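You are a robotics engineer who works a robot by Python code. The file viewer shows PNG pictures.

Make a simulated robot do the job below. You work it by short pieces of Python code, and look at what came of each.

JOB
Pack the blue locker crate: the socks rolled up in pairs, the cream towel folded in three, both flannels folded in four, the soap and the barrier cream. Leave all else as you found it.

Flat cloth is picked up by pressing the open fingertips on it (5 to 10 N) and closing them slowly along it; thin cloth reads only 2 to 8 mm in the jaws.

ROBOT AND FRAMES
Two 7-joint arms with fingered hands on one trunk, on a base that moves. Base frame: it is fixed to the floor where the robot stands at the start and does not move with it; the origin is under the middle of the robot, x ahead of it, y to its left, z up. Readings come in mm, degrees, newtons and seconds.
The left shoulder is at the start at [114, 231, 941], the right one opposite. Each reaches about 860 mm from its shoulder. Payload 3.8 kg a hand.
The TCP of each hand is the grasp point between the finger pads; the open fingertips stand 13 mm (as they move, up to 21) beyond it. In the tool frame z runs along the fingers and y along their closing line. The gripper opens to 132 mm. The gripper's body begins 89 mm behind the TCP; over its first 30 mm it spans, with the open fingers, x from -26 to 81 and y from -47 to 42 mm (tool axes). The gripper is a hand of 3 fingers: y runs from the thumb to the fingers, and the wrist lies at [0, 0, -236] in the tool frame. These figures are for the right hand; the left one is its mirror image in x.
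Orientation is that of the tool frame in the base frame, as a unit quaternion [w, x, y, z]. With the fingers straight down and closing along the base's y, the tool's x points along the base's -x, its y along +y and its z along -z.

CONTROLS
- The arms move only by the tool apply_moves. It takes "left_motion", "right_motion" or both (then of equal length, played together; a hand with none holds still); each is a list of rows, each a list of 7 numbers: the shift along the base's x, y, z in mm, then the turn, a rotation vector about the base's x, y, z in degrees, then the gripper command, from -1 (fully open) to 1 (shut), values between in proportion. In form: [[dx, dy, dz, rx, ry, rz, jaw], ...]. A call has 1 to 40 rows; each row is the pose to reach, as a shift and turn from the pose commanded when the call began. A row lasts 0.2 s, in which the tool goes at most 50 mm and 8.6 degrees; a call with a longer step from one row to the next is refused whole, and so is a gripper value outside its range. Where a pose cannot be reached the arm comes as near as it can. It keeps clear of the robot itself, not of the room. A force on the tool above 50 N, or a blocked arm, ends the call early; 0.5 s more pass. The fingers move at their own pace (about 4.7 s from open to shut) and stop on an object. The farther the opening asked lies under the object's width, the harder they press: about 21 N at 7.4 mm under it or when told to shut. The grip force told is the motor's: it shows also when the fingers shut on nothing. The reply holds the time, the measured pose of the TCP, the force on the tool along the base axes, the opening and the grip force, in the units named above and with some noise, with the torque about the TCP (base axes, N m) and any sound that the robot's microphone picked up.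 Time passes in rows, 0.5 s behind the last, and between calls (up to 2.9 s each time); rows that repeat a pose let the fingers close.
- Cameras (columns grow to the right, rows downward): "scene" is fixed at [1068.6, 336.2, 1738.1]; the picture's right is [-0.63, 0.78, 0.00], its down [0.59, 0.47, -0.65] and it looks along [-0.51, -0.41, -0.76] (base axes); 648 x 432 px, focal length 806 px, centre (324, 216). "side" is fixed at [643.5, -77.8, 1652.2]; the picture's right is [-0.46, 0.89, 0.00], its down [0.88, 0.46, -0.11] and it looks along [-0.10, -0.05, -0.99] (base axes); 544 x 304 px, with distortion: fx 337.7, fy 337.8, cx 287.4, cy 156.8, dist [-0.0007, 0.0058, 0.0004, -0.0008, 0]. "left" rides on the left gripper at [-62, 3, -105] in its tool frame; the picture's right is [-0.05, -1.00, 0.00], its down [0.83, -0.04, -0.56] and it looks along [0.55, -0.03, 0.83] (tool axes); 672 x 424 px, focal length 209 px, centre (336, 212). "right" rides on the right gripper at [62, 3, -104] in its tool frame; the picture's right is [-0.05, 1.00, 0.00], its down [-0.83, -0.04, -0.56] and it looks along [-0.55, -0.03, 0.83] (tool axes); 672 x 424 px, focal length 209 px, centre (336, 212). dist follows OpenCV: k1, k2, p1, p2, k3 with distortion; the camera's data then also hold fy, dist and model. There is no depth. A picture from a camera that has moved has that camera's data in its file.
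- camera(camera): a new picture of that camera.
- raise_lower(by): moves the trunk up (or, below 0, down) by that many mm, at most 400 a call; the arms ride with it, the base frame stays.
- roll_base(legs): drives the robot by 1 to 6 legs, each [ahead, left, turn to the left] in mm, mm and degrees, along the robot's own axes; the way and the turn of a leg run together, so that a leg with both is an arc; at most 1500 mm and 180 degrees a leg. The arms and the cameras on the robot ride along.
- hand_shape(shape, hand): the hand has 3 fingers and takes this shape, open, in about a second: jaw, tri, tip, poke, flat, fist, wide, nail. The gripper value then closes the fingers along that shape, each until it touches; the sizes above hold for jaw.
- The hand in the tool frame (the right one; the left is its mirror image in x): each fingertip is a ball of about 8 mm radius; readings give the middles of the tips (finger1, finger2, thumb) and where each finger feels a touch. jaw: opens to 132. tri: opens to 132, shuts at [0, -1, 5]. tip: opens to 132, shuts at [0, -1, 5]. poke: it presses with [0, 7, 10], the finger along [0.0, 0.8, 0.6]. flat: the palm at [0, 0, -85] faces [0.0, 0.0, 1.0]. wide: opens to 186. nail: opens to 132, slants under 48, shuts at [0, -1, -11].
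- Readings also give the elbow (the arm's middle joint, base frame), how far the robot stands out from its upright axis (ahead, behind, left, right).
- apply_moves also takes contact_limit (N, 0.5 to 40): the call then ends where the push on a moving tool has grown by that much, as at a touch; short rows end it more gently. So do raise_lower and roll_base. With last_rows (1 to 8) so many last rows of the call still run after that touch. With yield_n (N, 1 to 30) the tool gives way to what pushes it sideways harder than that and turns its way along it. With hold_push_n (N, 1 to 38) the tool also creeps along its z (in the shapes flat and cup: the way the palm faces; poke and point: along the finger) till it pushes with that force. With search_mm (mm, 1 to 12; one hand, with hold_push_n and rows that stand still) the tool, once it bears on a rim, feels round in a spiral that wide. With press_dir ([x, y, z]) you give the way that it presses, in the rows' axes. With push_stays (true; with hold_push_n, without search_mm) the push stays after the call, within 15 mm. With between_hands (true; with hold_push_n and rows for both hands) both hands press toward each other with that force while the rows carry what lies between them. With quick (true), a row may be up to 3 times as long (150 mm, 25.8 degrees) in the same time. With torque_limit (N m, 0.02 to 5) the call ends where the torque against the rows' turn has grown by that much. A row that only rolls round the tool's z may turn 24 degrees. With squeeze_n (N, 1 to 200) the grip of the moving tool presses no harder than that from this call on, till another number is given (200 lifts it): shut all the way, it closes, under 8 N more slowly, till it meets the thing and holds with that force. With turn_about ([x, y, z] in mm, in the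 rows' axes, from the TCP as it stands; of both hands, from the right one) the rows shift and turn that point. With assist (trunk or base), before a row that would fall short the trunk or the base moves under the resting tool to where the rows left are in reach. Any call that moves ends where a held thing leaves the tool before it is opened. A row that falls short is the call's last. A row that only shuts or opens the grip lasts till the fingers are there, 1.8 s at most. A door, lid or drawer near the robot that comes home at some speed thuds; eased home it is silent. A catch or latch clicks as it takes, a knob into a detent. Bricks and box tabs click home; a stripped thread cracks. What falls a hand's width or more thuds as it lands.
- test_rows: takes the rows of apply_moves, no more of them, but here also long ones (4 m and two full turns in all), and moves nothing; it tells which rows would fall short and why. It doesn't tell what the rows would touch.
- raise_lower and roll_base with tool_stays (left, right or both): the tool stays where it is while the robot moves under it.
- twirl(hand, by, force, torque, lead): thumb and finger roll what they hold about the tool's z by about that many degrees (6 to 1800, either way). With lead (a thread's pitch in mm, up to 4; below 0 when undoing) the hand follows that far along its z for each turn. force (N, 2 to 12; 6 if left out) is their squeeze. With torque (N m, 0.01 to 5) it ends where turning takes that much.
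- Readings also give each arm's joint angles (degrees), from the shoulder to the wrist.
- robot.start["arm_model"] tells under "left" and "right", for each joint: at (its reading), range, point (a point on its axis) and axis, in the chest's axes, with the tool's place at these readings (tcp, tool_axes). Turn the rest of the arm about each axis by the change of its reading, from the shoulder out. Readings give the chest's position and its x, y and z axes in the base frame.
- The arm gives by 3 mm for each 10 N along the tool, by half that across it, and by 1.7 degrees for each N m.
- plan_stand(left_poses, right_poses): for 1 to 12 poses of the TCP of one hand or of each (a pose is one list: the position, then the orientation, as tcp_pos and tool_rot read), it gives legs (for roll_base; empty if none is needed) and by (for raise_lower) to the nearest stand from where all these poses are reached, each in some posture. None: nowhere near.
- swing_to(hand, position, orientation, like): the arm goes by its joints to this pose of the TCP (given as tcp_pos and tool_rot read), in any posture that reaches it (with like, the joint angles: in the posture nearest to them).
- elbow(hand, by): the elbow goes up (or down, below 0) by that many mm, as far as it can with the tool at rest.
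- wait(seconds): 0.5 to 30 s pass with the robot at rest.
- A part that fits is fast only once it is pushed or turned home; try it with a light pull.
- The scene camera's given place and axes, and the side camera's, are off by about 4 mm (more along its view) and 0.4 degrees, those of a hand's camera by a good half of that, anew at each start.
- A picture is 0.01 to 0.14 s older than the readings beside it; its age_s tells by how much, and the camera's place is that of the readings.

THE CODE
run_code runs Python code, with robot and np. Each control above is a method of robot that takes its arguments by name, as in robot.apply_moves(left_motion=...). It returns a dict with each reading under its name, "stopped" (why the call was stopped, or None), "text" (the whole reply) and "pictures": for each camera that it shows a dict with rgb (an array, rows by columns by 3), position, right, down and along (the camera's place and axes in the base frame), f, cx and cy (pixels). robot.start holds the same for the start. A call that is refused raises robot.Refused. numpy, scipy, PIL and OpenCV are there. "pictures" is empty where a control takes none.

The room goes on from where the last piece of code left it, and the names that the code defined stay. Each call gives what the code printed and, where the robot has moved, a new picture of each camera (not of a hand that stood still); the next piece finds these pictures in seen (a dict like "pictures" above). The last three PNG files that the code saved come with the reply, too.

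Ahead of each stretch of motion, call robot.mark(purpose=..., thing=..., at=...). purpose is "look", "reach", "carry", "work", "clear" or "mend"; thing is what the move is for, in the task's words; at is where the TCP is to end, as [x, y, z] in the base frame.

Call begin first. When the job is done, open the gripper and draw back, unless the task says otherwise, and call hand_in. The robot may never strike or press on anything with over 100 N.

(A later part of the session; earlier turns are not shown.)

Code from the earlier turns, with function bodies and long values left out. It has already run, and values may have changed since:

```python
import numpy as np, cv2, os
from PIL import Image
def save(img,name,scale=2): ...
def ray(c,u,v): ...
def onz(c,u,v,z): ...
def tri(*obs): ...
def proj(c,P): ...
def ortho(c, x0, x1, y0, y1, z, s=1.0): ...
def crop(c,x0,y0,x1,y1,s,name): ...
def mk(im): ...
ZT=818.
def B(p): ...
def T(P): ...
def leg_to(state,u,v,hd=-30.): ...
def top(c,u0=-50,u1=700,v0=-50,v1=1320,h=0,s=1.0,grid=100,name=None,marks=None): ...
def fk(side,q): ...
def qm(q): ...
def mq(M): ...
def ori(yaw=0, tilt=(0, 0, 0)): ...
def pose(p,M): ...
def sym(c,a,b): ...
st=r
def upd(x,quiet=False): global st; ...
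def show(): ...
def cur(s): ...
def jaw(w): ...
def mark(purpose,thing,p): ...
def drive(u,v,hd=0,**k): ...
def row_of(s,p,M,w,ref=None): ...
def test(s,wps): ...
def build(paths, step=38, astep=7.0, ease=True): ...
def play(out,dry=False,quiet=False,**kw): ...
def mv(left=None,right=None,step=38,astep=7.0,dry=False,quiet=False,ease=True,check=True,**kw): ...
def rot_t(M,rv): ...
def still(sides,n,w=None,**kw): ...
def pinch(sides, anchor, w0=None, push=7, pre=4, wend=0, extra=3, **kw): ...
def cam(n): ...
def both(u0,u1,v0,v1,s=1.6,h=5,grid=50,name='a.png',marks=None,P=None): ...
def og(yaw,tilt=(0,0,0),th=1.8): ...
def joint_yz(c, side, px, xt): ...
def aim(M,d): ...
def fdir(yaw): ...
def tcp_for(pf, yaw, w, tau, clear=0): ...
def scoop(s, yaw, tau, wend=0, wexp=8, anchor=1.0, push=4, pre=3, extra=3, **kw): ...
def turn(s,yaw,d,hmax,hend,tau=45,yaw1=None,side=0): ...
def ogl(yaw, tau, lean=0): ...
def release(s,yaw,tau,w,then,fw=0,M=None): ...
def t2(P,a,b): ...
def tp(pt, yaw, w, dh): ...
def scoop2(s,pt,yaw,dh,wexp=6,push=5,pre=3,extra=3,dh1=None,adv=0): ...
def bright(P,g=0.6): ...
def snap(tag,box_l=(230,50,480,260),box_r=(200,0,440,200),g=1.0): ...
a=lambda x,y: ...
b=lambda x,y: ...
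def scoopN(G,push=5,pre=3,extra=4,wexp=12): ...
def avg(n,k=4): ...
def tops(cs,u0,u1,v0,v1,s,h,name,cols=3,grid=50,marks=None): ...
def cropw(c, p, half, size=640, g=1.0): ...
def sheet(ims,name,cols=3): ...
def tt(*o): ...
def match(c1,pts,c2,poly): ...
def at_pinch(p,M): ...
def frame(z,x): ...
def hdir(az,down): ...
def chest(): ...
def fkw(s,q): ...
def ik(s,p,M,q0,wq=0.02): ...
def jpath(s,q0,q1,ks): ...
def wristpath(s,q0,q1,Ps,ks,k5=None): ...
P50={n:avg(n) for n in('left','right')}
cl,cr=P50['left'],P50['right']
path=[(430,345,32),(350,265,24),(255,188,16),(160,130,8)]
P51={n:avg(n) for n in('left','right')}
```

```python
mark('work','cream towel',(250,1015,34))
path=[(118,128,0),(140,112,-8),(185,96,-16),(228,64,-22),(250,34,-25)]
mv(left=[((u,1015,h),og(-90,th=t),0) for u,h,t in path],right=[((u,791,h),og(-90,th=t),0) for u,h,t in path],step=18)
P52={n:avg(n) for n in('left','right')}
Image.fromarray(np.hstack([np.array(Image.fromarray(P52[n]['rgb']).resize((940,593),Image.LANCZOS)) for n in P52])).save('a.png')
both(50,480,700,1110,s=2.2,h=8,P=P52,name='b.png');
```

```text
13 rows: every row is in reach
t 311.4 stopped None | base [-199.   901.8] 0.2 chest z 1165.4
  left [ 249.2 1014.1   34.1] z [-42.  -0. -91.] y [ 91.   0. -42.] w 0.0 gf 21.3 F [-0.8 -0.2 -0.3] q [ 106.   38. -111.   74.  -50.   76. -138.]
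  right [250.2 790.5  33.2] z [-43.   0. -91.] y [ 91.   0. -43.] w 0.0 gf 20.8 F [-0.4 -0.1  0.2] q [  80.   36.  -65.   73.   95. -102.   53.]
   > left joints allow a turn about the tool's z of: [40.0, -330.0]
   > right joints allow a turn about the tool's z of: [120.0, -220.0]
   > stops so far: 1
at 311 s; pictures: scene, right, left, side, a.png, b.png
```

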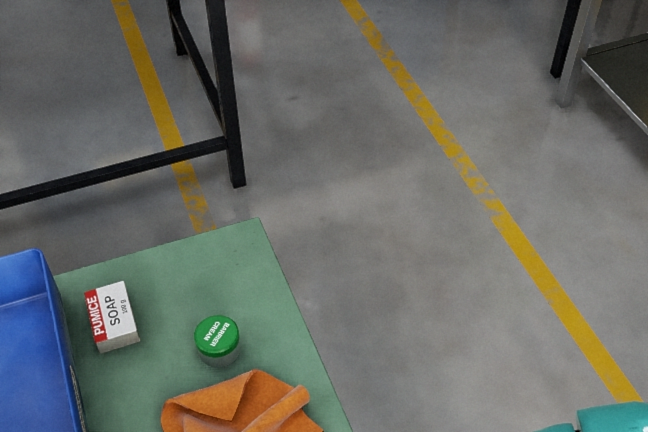

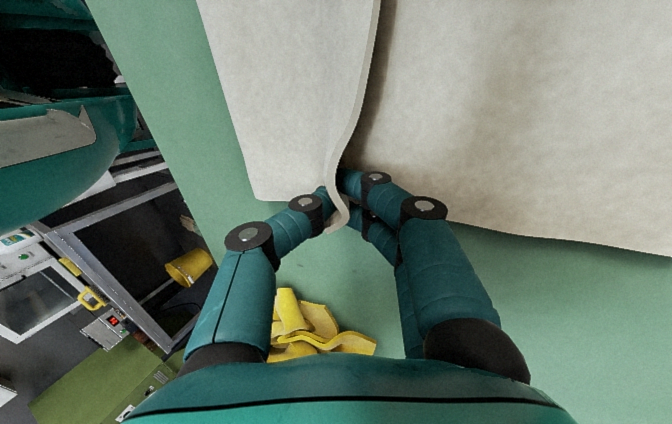

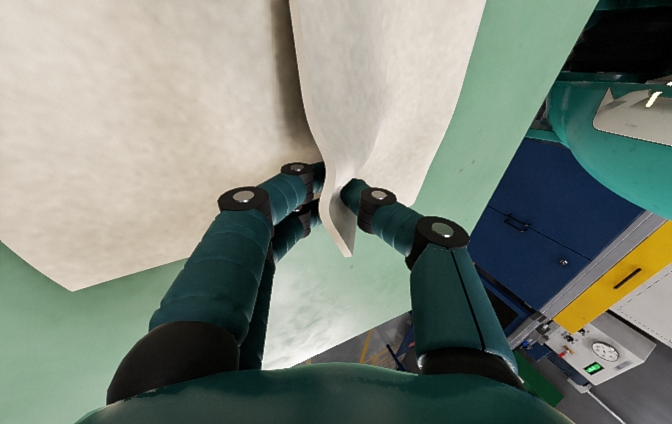

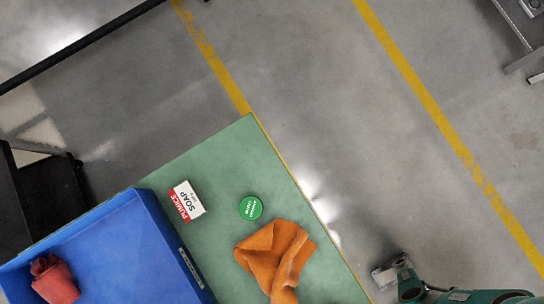

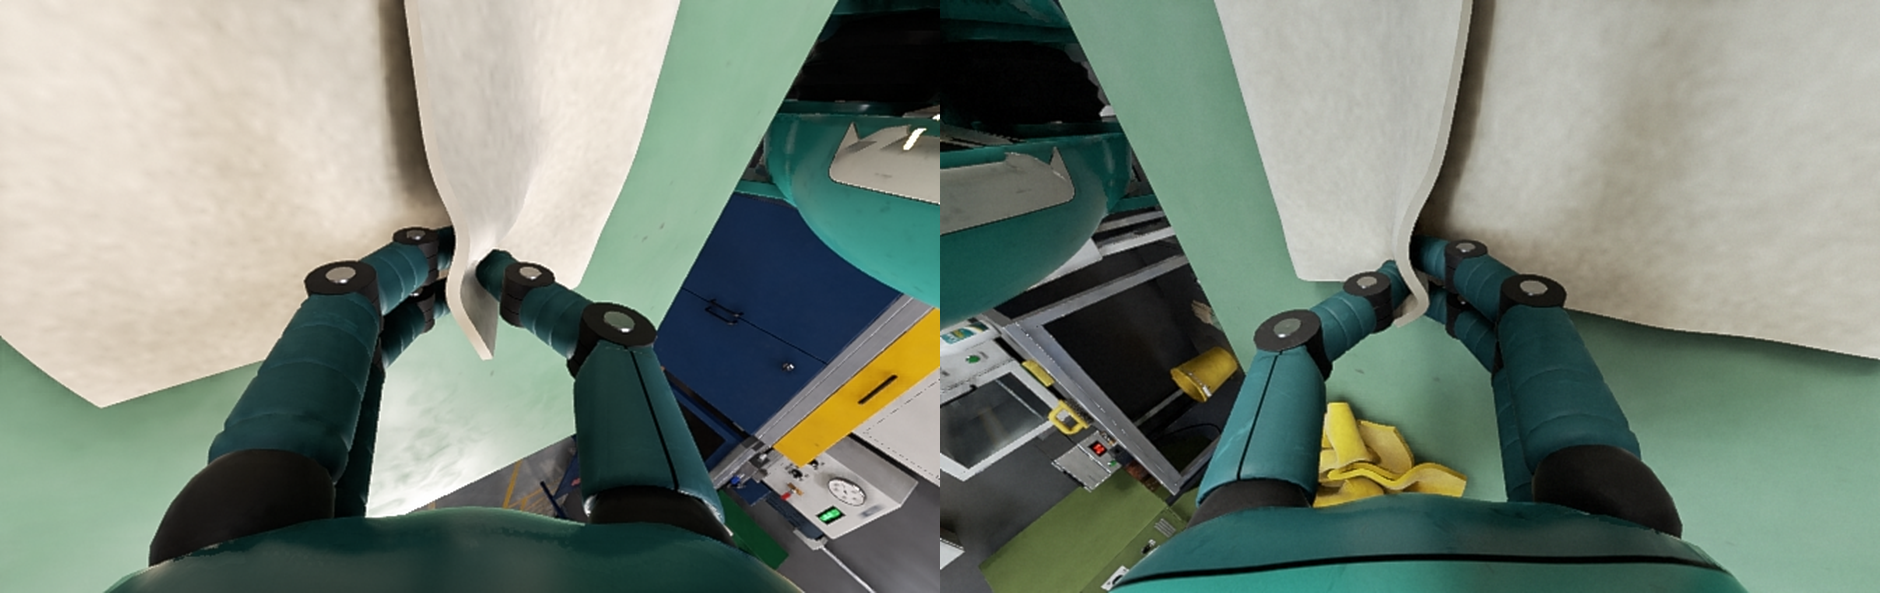

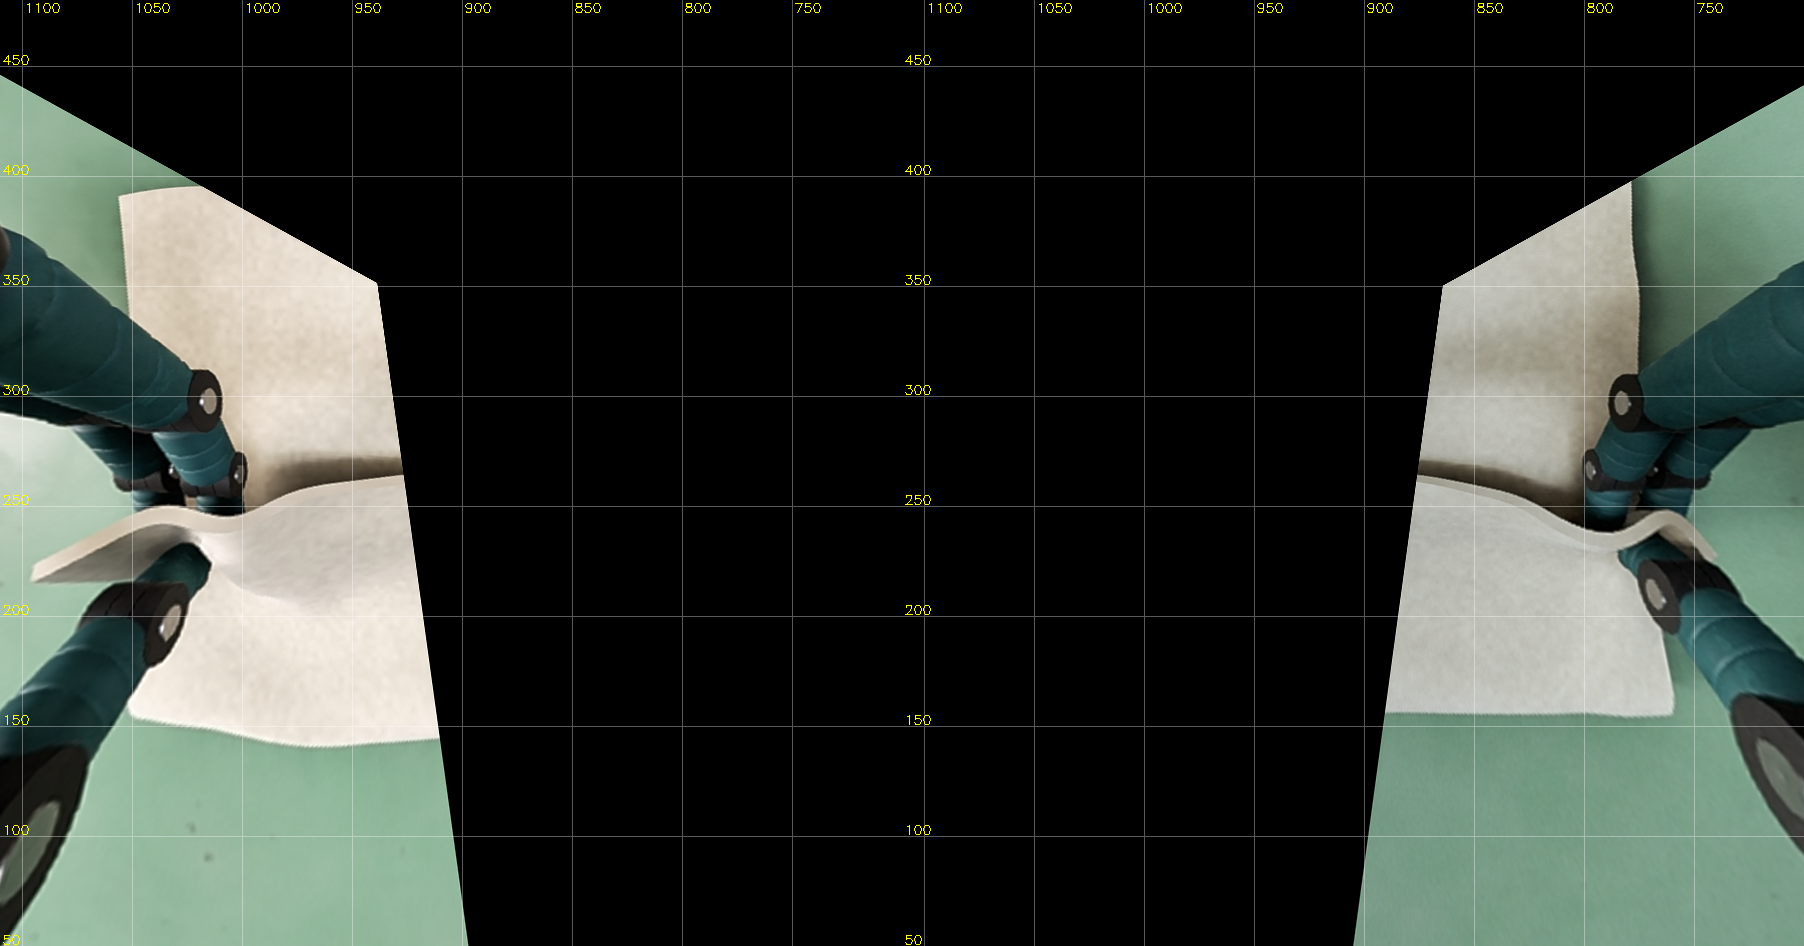

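```python
mark('clear','cream towel',(300,1018,55))
def both_wp(path,vl,vr):
    L=[((p[0],vl+p[4],p[1]),og(-90,th=p[2]),p[3])+((p[5],) if len(p)>5 else ()) for p in path]
    R=[((p[0],vr+p[4],p[1]),og(-90,th=p[2]),p[3])+((p[5],) if len(p)>5 else ()) for p in path]
    return dict(left=L,right=R)
mv(**both_wp([(250,31,-25,0,4,4),(252,37,-25,26,4,1.3),(290,48,-22,26,4,14)],1015,791),ease=False,quiet=True)
mark('reach','cream towel',(374,1018,62))
mv(**both_wp([(335,64,-10,26,0),(372,62,1.8,26,0)],1018,816),step=22)
P53={n:avg(n) for n in('left','right')}
Image.fromarray(np.hstack([np.array(Image.fromarray(P53[n]['rgb']).resize((940,593),Image.LANCZOS)) for n in P53])).save('a.png')
both(100,480,700,1110,s=2.2,h=7.5,P=P53,name='b.png');
```

```text
10 rows: every row is in reach
6 rows: every row is in reach
t 315.4 stopped None | base [-199.   901.8] 0.2 chest z 1165.5
  left [ 372.2 1017.7   61.7] z [   4.   -0. -100.] y [100.  -0.   4.] w 26.1 gf 0.0 F [-0.6  0.1 -0.7] q [ 113.   38. -115.   72.  -63.   59. -134.]
  right [372.6 815.9  61.5] z [   4.   -0. -100.] y [100.   0.   4.] w 26.4 gf 0.0 F [-0.4 -0.2  0.4] q [ 88.  34. -67.  69.  79. -88.  52.]
   > left joints allow a turn about the tool's z of: [40.0, -320.0]
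   > right joints allow a turn about the tool's z of: [120.0, -220.0]
   > stops so far: 1
at 315 s; pictures: scene, right, left, side, a.png, b.png
```

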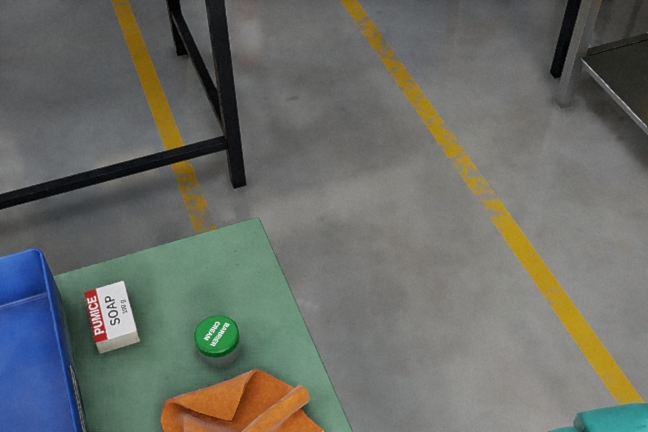

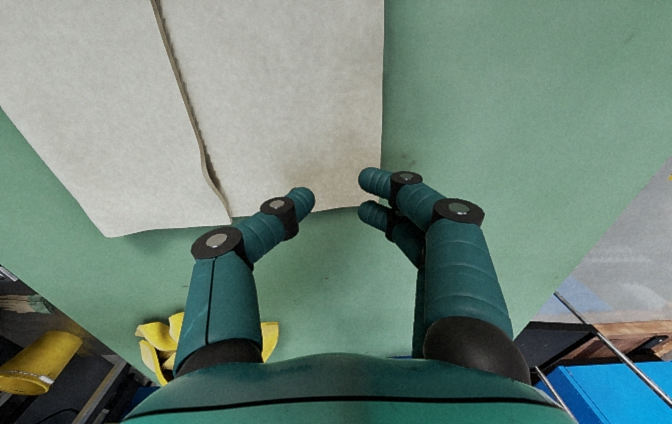

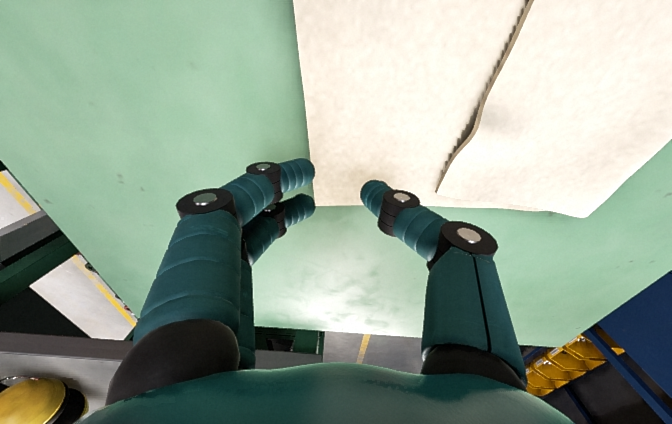

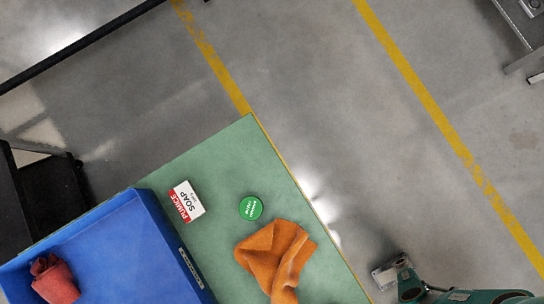

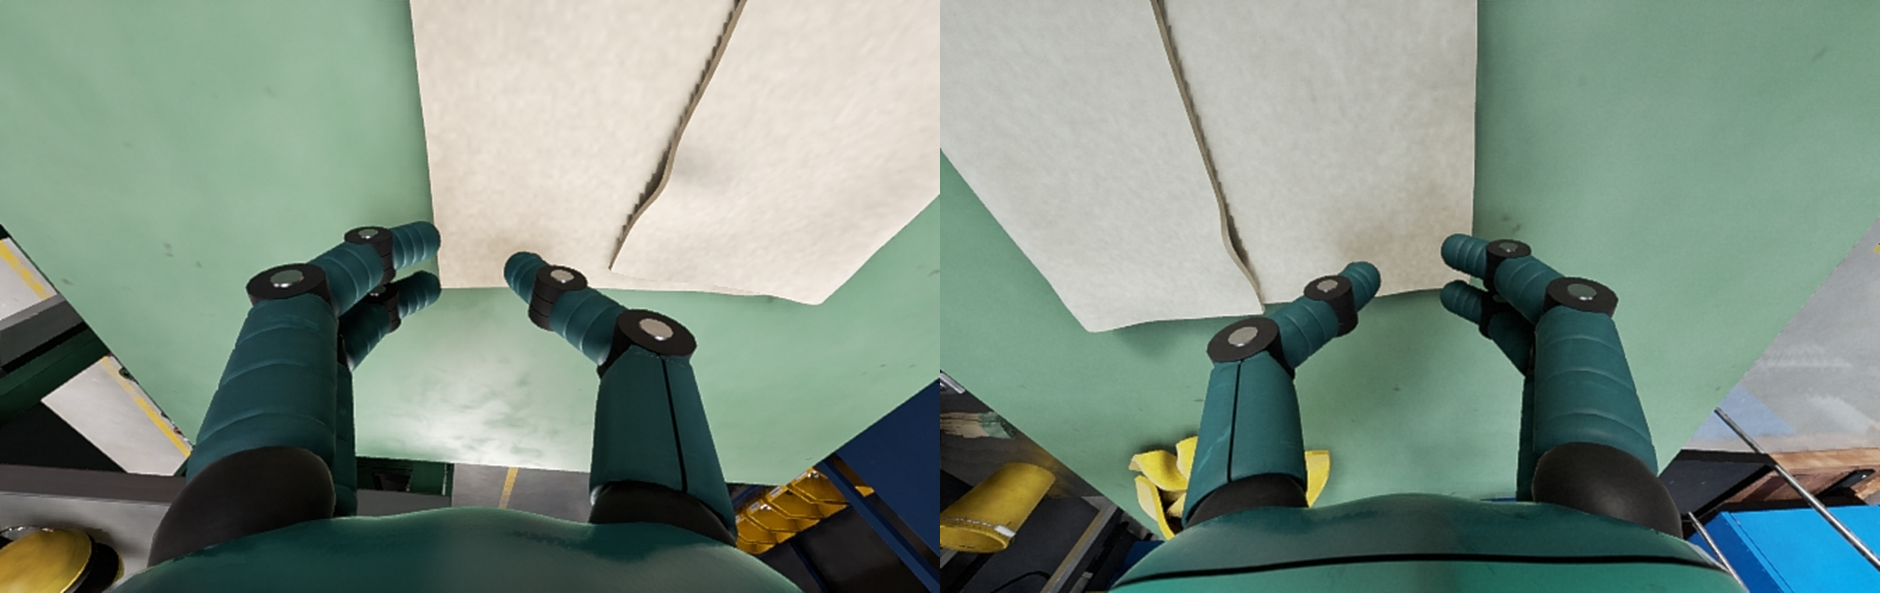

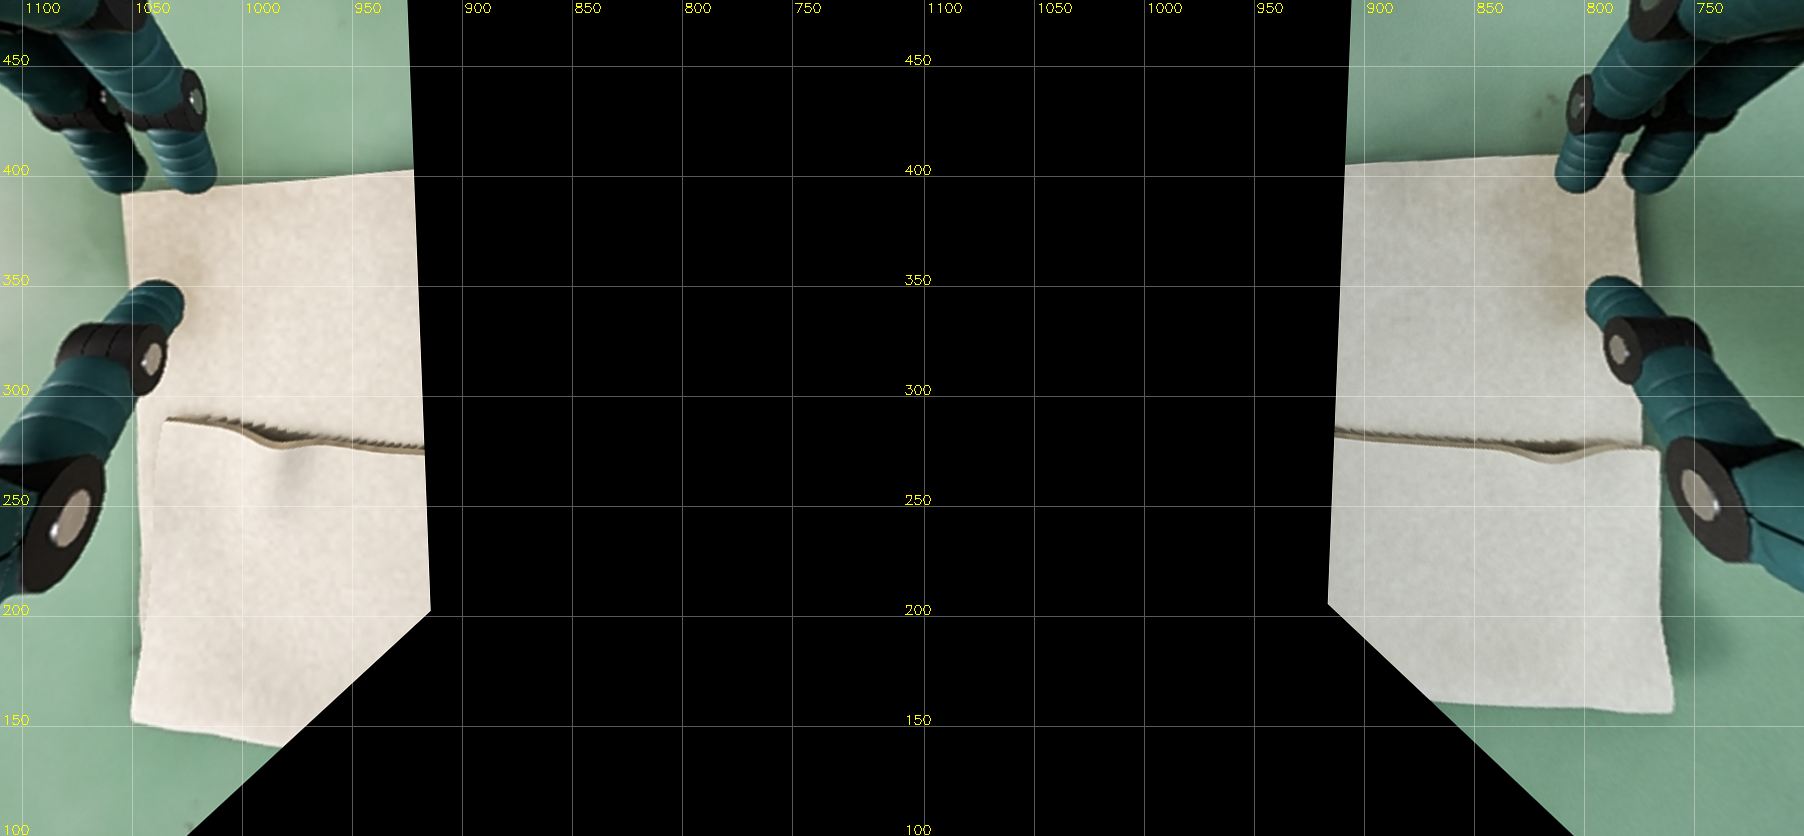

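```python
mark('reach','cream towel',(370,1018,20))
mv(left=[((370,1018,24),og(-90),26)],right=[((385,816,24),og(-90),26)],step=14,quiet=True)
pinch(['left','right'],{'left':-1,'right':-1},push=6)
print(st['left_fingertips'],st['right_fingertips'])
P54=snap('a.png')
```

```text
3 rows: every row is in reach
t 319.5 stopped None | base [-199.1  901.8] 0.2 chest z 1165.4
  left [ 359.4 1017.5   20.1] z [   4.    0. -100.] y [100.  -1.   4.] w 0.0 gf 20.8 F [-0.  -0.7  4.5] q [ 110.   37. -116.   73.  -66.   56. -131.]
  right [373.7 816.5  21. ] z [   4.    0. -100.] y [100.  -0.   4.] w 0.0 gf 20.8 F [-0.3  0.4  4.3] q [ 85.  32. -68.  66.  76. -84.  51.]
   > left joints allow a turn about the tool's z of: [40.0, -320.0]
   > right joints allow a turn about the tool's z of: [120.0, -220.0]
   > stops so far: 1
[[-12.4, 5.2, 6.1], [13.1, 4.3, 5.9], [-0.4, -8.9, 2.5]] [[12.2, 5.9, 6.0], [-12.8, 7.1, 6.0], [0.2, -8.6, 3.3]]
at 320 s; pictures: scene, right, left, side, a.png
```

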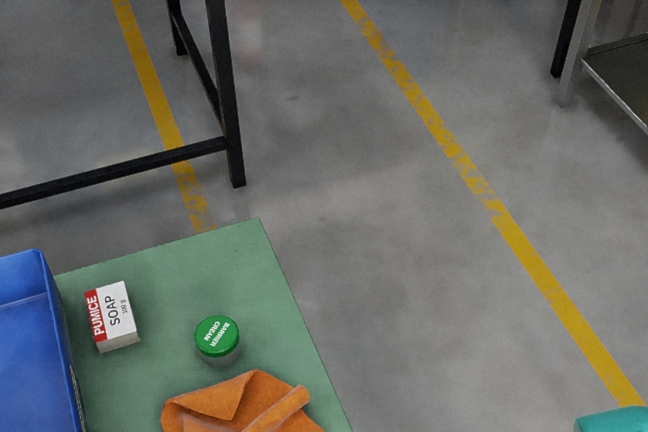

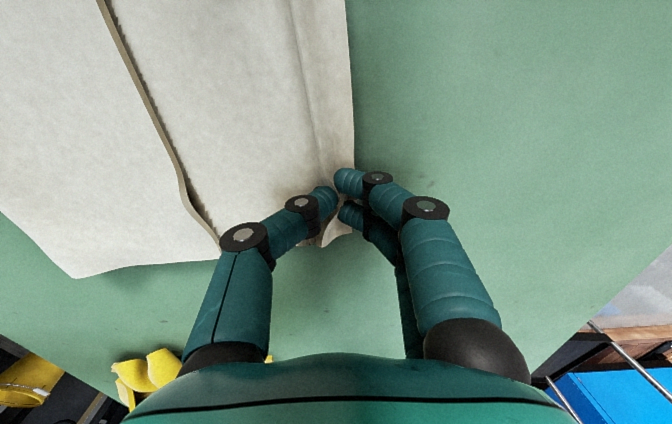

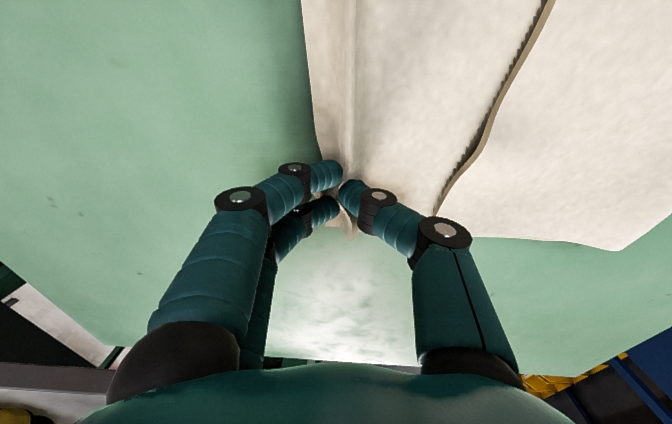

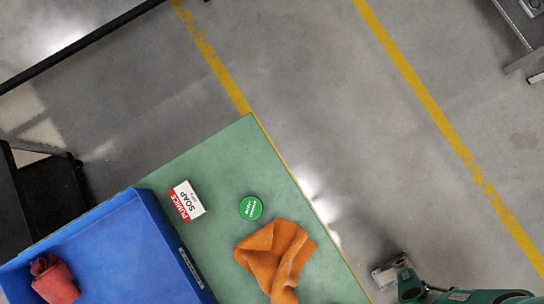

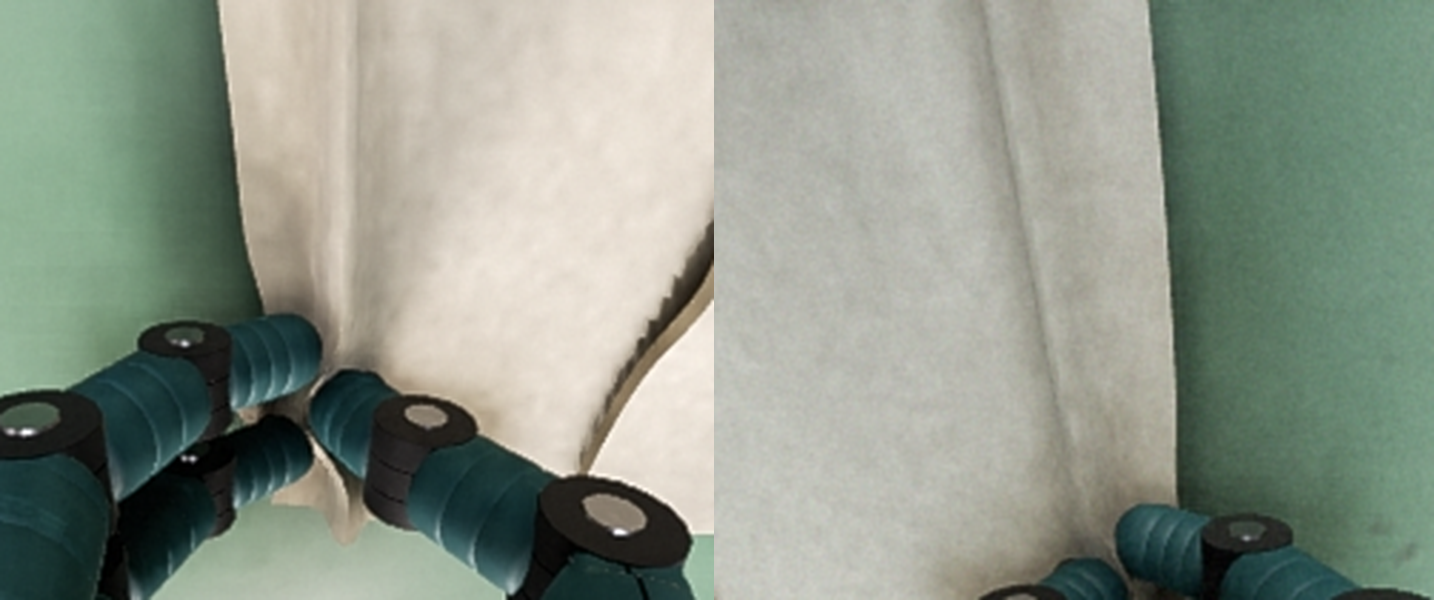

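```python
mark('work','cream towel',(230,1008,38))
Lp=[(347,1016,50,5),(305,1013,73,12),(262,1010,63,20),(229,1008,38,24)]
Rp=[(354,815,64,5),(300,812,93,12),(243,810,79,20),(203,808,38,24)]
mv(left=[(p[:3],og(-90,th=p[3]),0) for p in Lp],right=[(p[:3],og(-90,th=p[3]),0) for p in Rp],step=18)
P55={n:avg(n) for n in('left','right')}
Image.fromarray(np.hstack([np.array(Image.fromarray(P55[n]['rgb']).resize((940,593),Image.LANCZOS)) for n in P55])).save('a.png')
both(100,400,700,1110,s=2.2,h=20,P=P55,name='b.png');
```

```text
14 rows: every row is in reach
t 323.4 stopped None | base [-199.   901.8] 0.2 chest z 1165.4
  left [ 228.3 1008.4   34.3] z [ 40.  -1. -92.] y [92.  0. 40.] w 0.0 gf 21.0 F [-0.1 -0.4  0.2] q [ 120.   44. -124.  125. -125.   51.  -58.]
  right [202.5 807.7  35.6] z [ 40.  -0. -92.] y [92.  0. 40.] w 0.0 gf 21.3 F [-0.   0.1  0.5] q [ 75.  48. -74. 129.  48. -91.  96.]
   > left joints allow a turn about the tool's z of: [140.0, -300.0]
   > right joints allow a turn about the tool's z of: [110.0, -330.0]
   > stops so far: 1
at 323 s; pictures: scene, right, left, side, a.png, b.png
```

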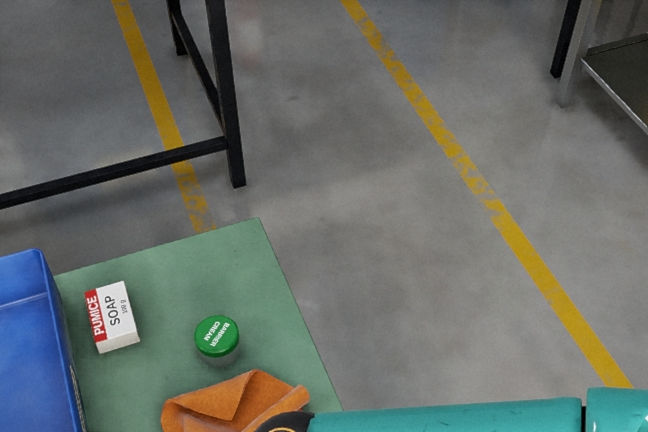

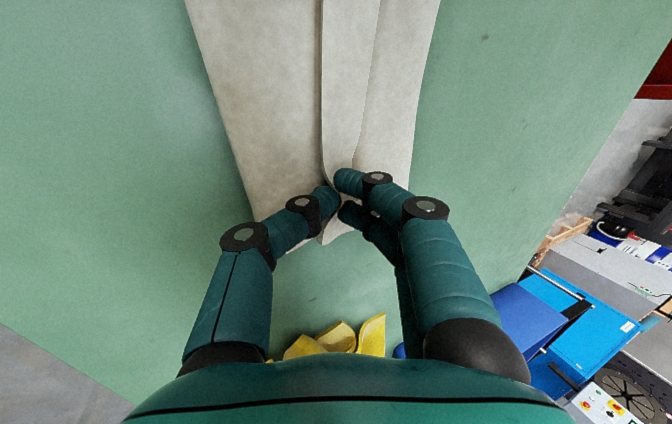

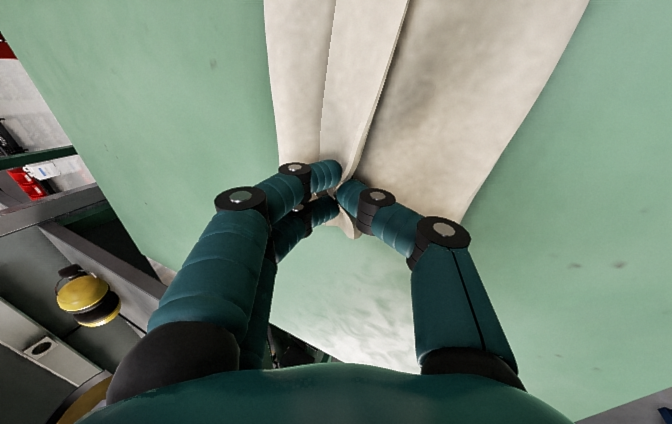

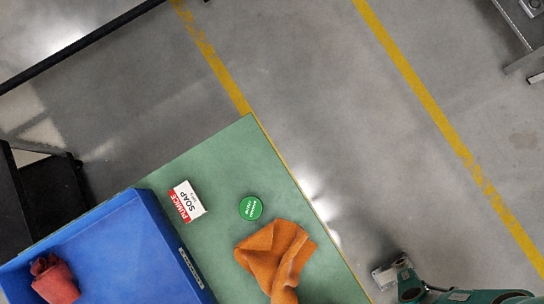

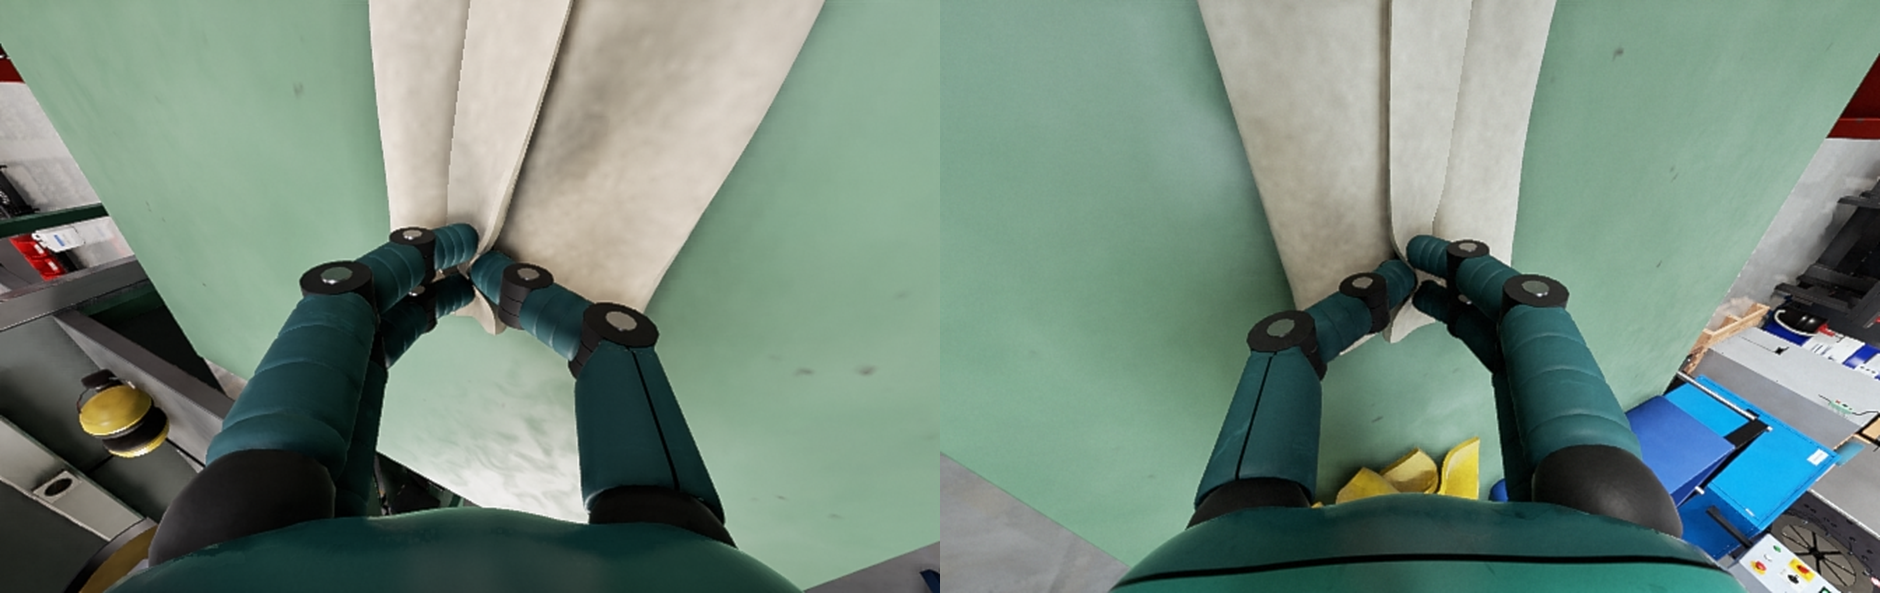

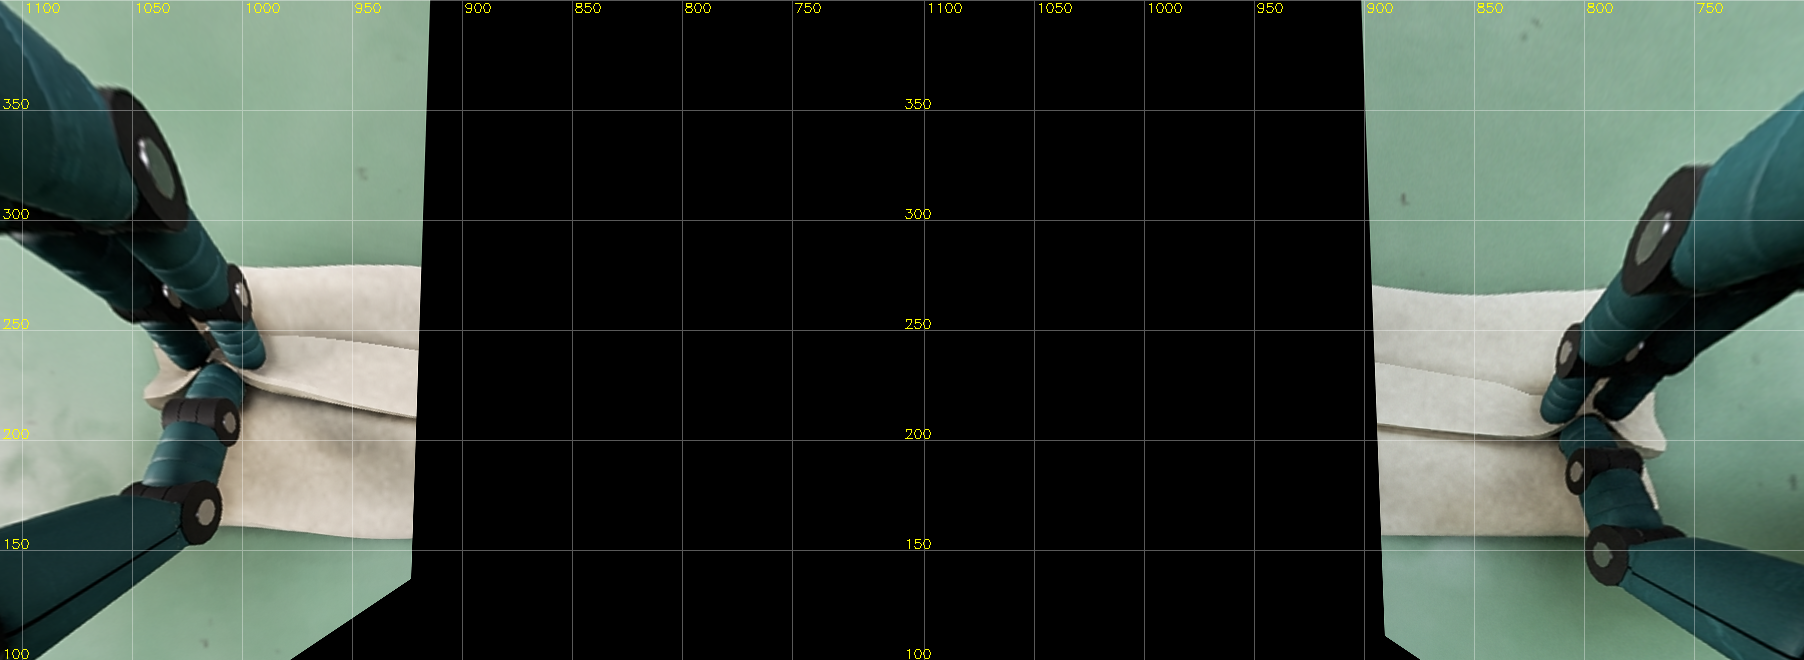

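```python
mark('clear','cream towel',(200,1012,110))
mv(left=[((227,1008,42),og(-90,th=24),32,1.3),((196,1008,52),og(-90,th=20),32,10),((190,1012,110),og(-90,th=6),40,20)],
   right=[((201,808,43),og(-90,th=24),32,1.3),((172,808,53),og(-90,th=20),32,10),((180,804,110),og(-90,th=6),40,20)],ease=False)
P56={n:avg(n) for n in('left','right')}
Image.fromarray(np.hstack([np.array(Image.fromarray(P56[n]['rgb']).resize((940,593),Image.LANCZOS)) for n in P56])).save('a.png')
both(100,400,700,1110,s=2.2,h=20,P=P56,name='b.png');
```

```text
13 rows: every row is in reach
t 326.5 stopped None | base [-199.   901.9] 0.2 chest z 1165.5
  left [ 190.  1012.5  110.4] z [ 11.   0. -99.] y [99. -0. 11.] w 40.3 gf 0.1 F [-0.5 -0.1 -0.7] q [ 132.   51. -122.  123.  -81.   49.  -93.]
  right [179.9 804.1 109.7] z [ 11.   1. -99.] y [99.  0. 11.] w 41.5 gf 0.1 F [-0.1 -0.   0.2] q [ 82.  51. -62. 124.  79. -96.  89.]
   > left joints allow a turn about the tool's z of: [80.0, -280.0]
   > right joints allow a turn about the tool's z of: [80.0, -260.0]
   > stops so far: 1
at 327 s; pictures: scene, right, left, side, a.png, b.png
```

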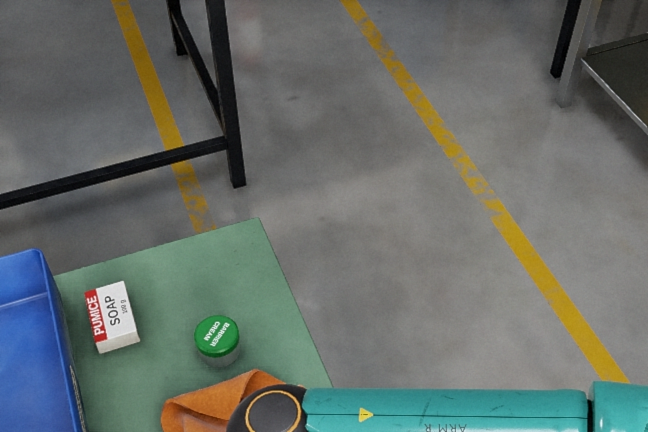

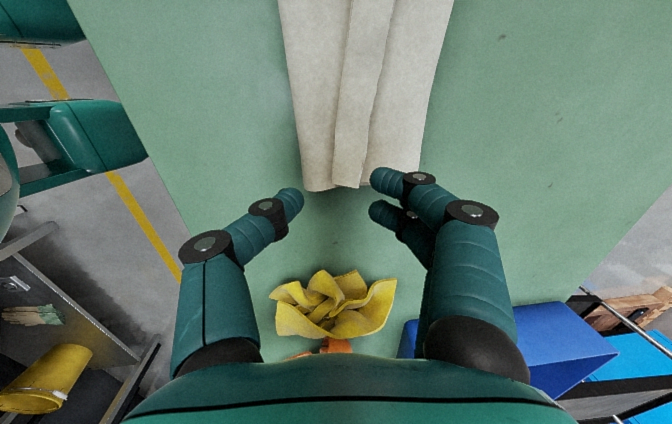

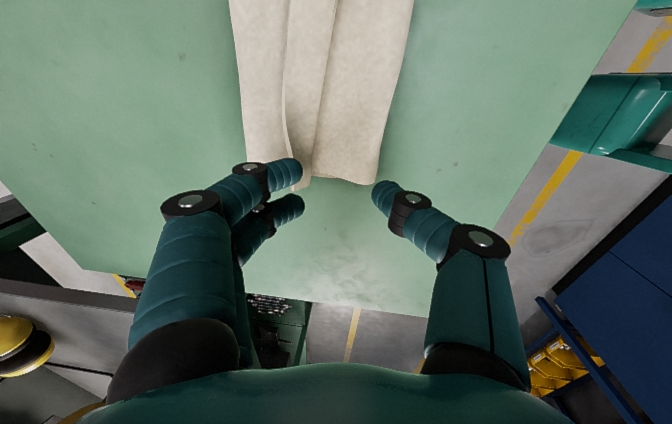

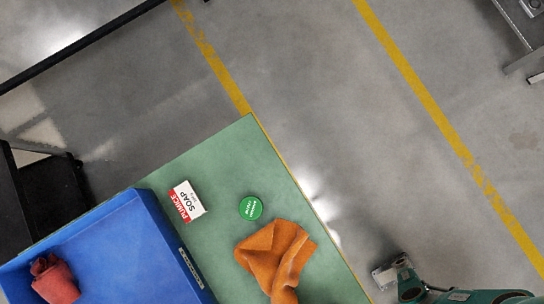

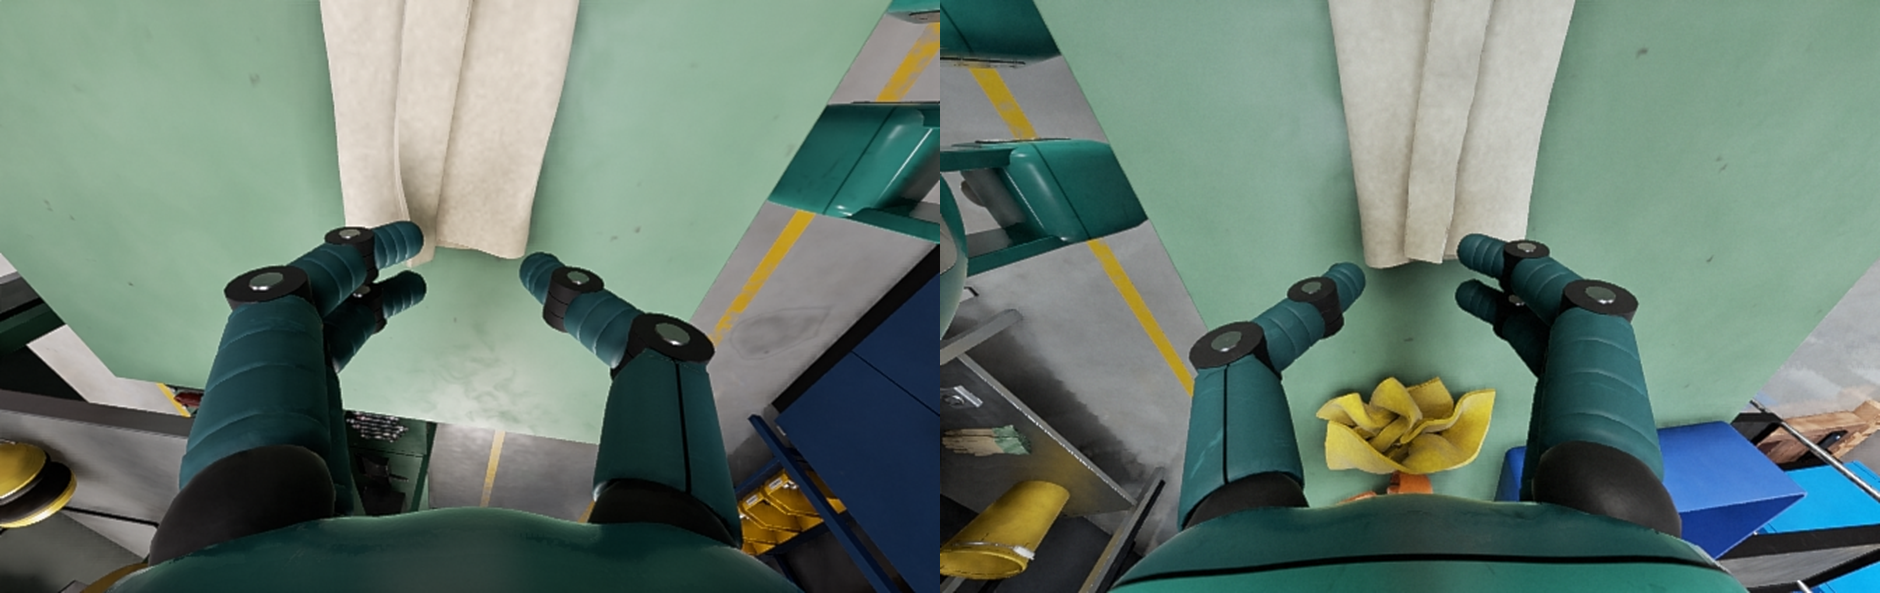

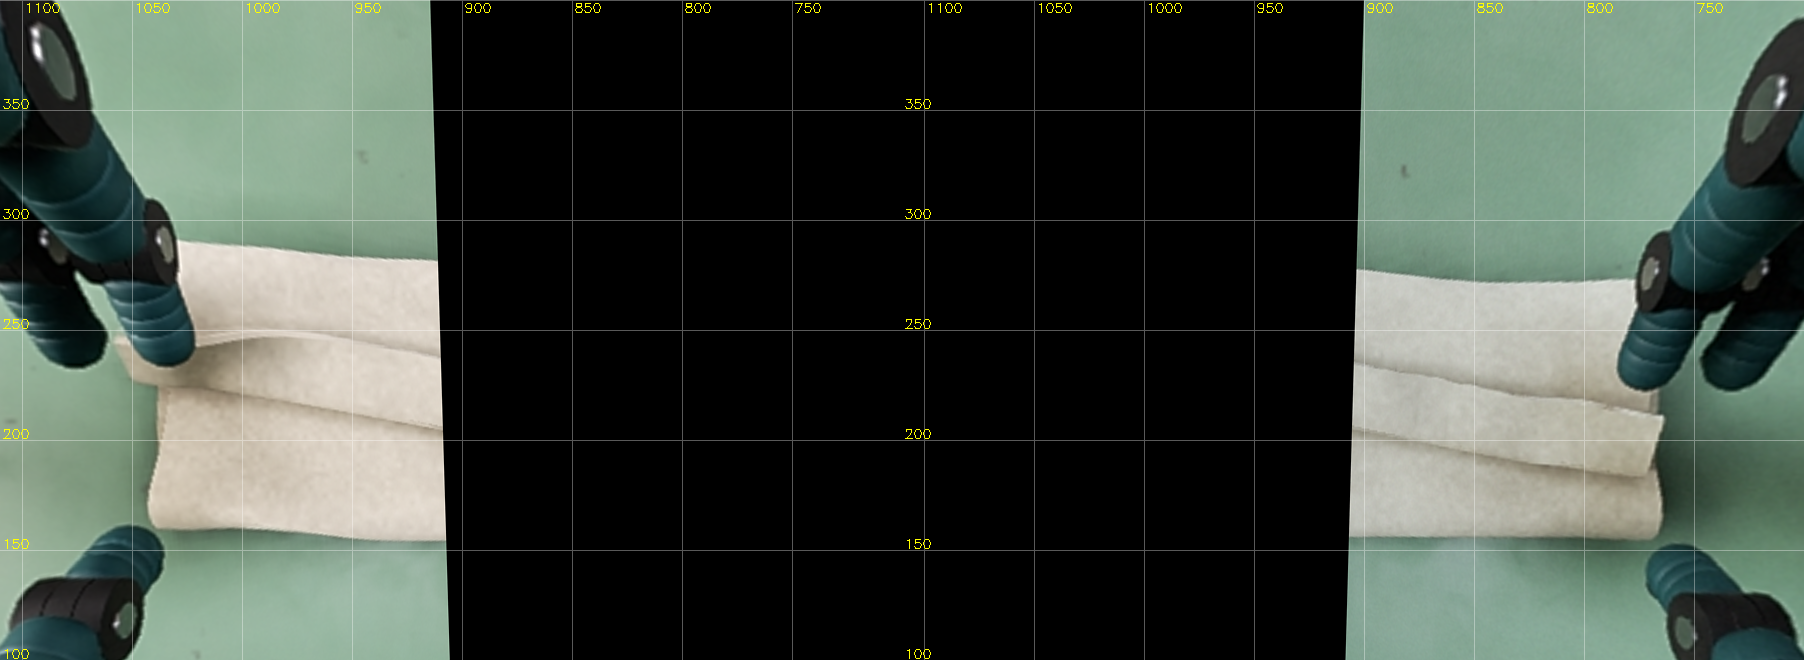

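```python
crop(P56['left'],215,0,425,215,4.2,'a.png'); crop(P56['right'],260,0,470,215,4.2,'b.png')
print(T(P56['left']['position']),T(P56['right']['position']),T(P55['left']['position']),T(P55['right']['position']))
```

```text
[182.4 949.1 214.8] [171.8 864.6 213.4] [189.6 946.4 132.6] [164.  869.4 131.7]
at 327 s; pictures: a.png, b.png
```

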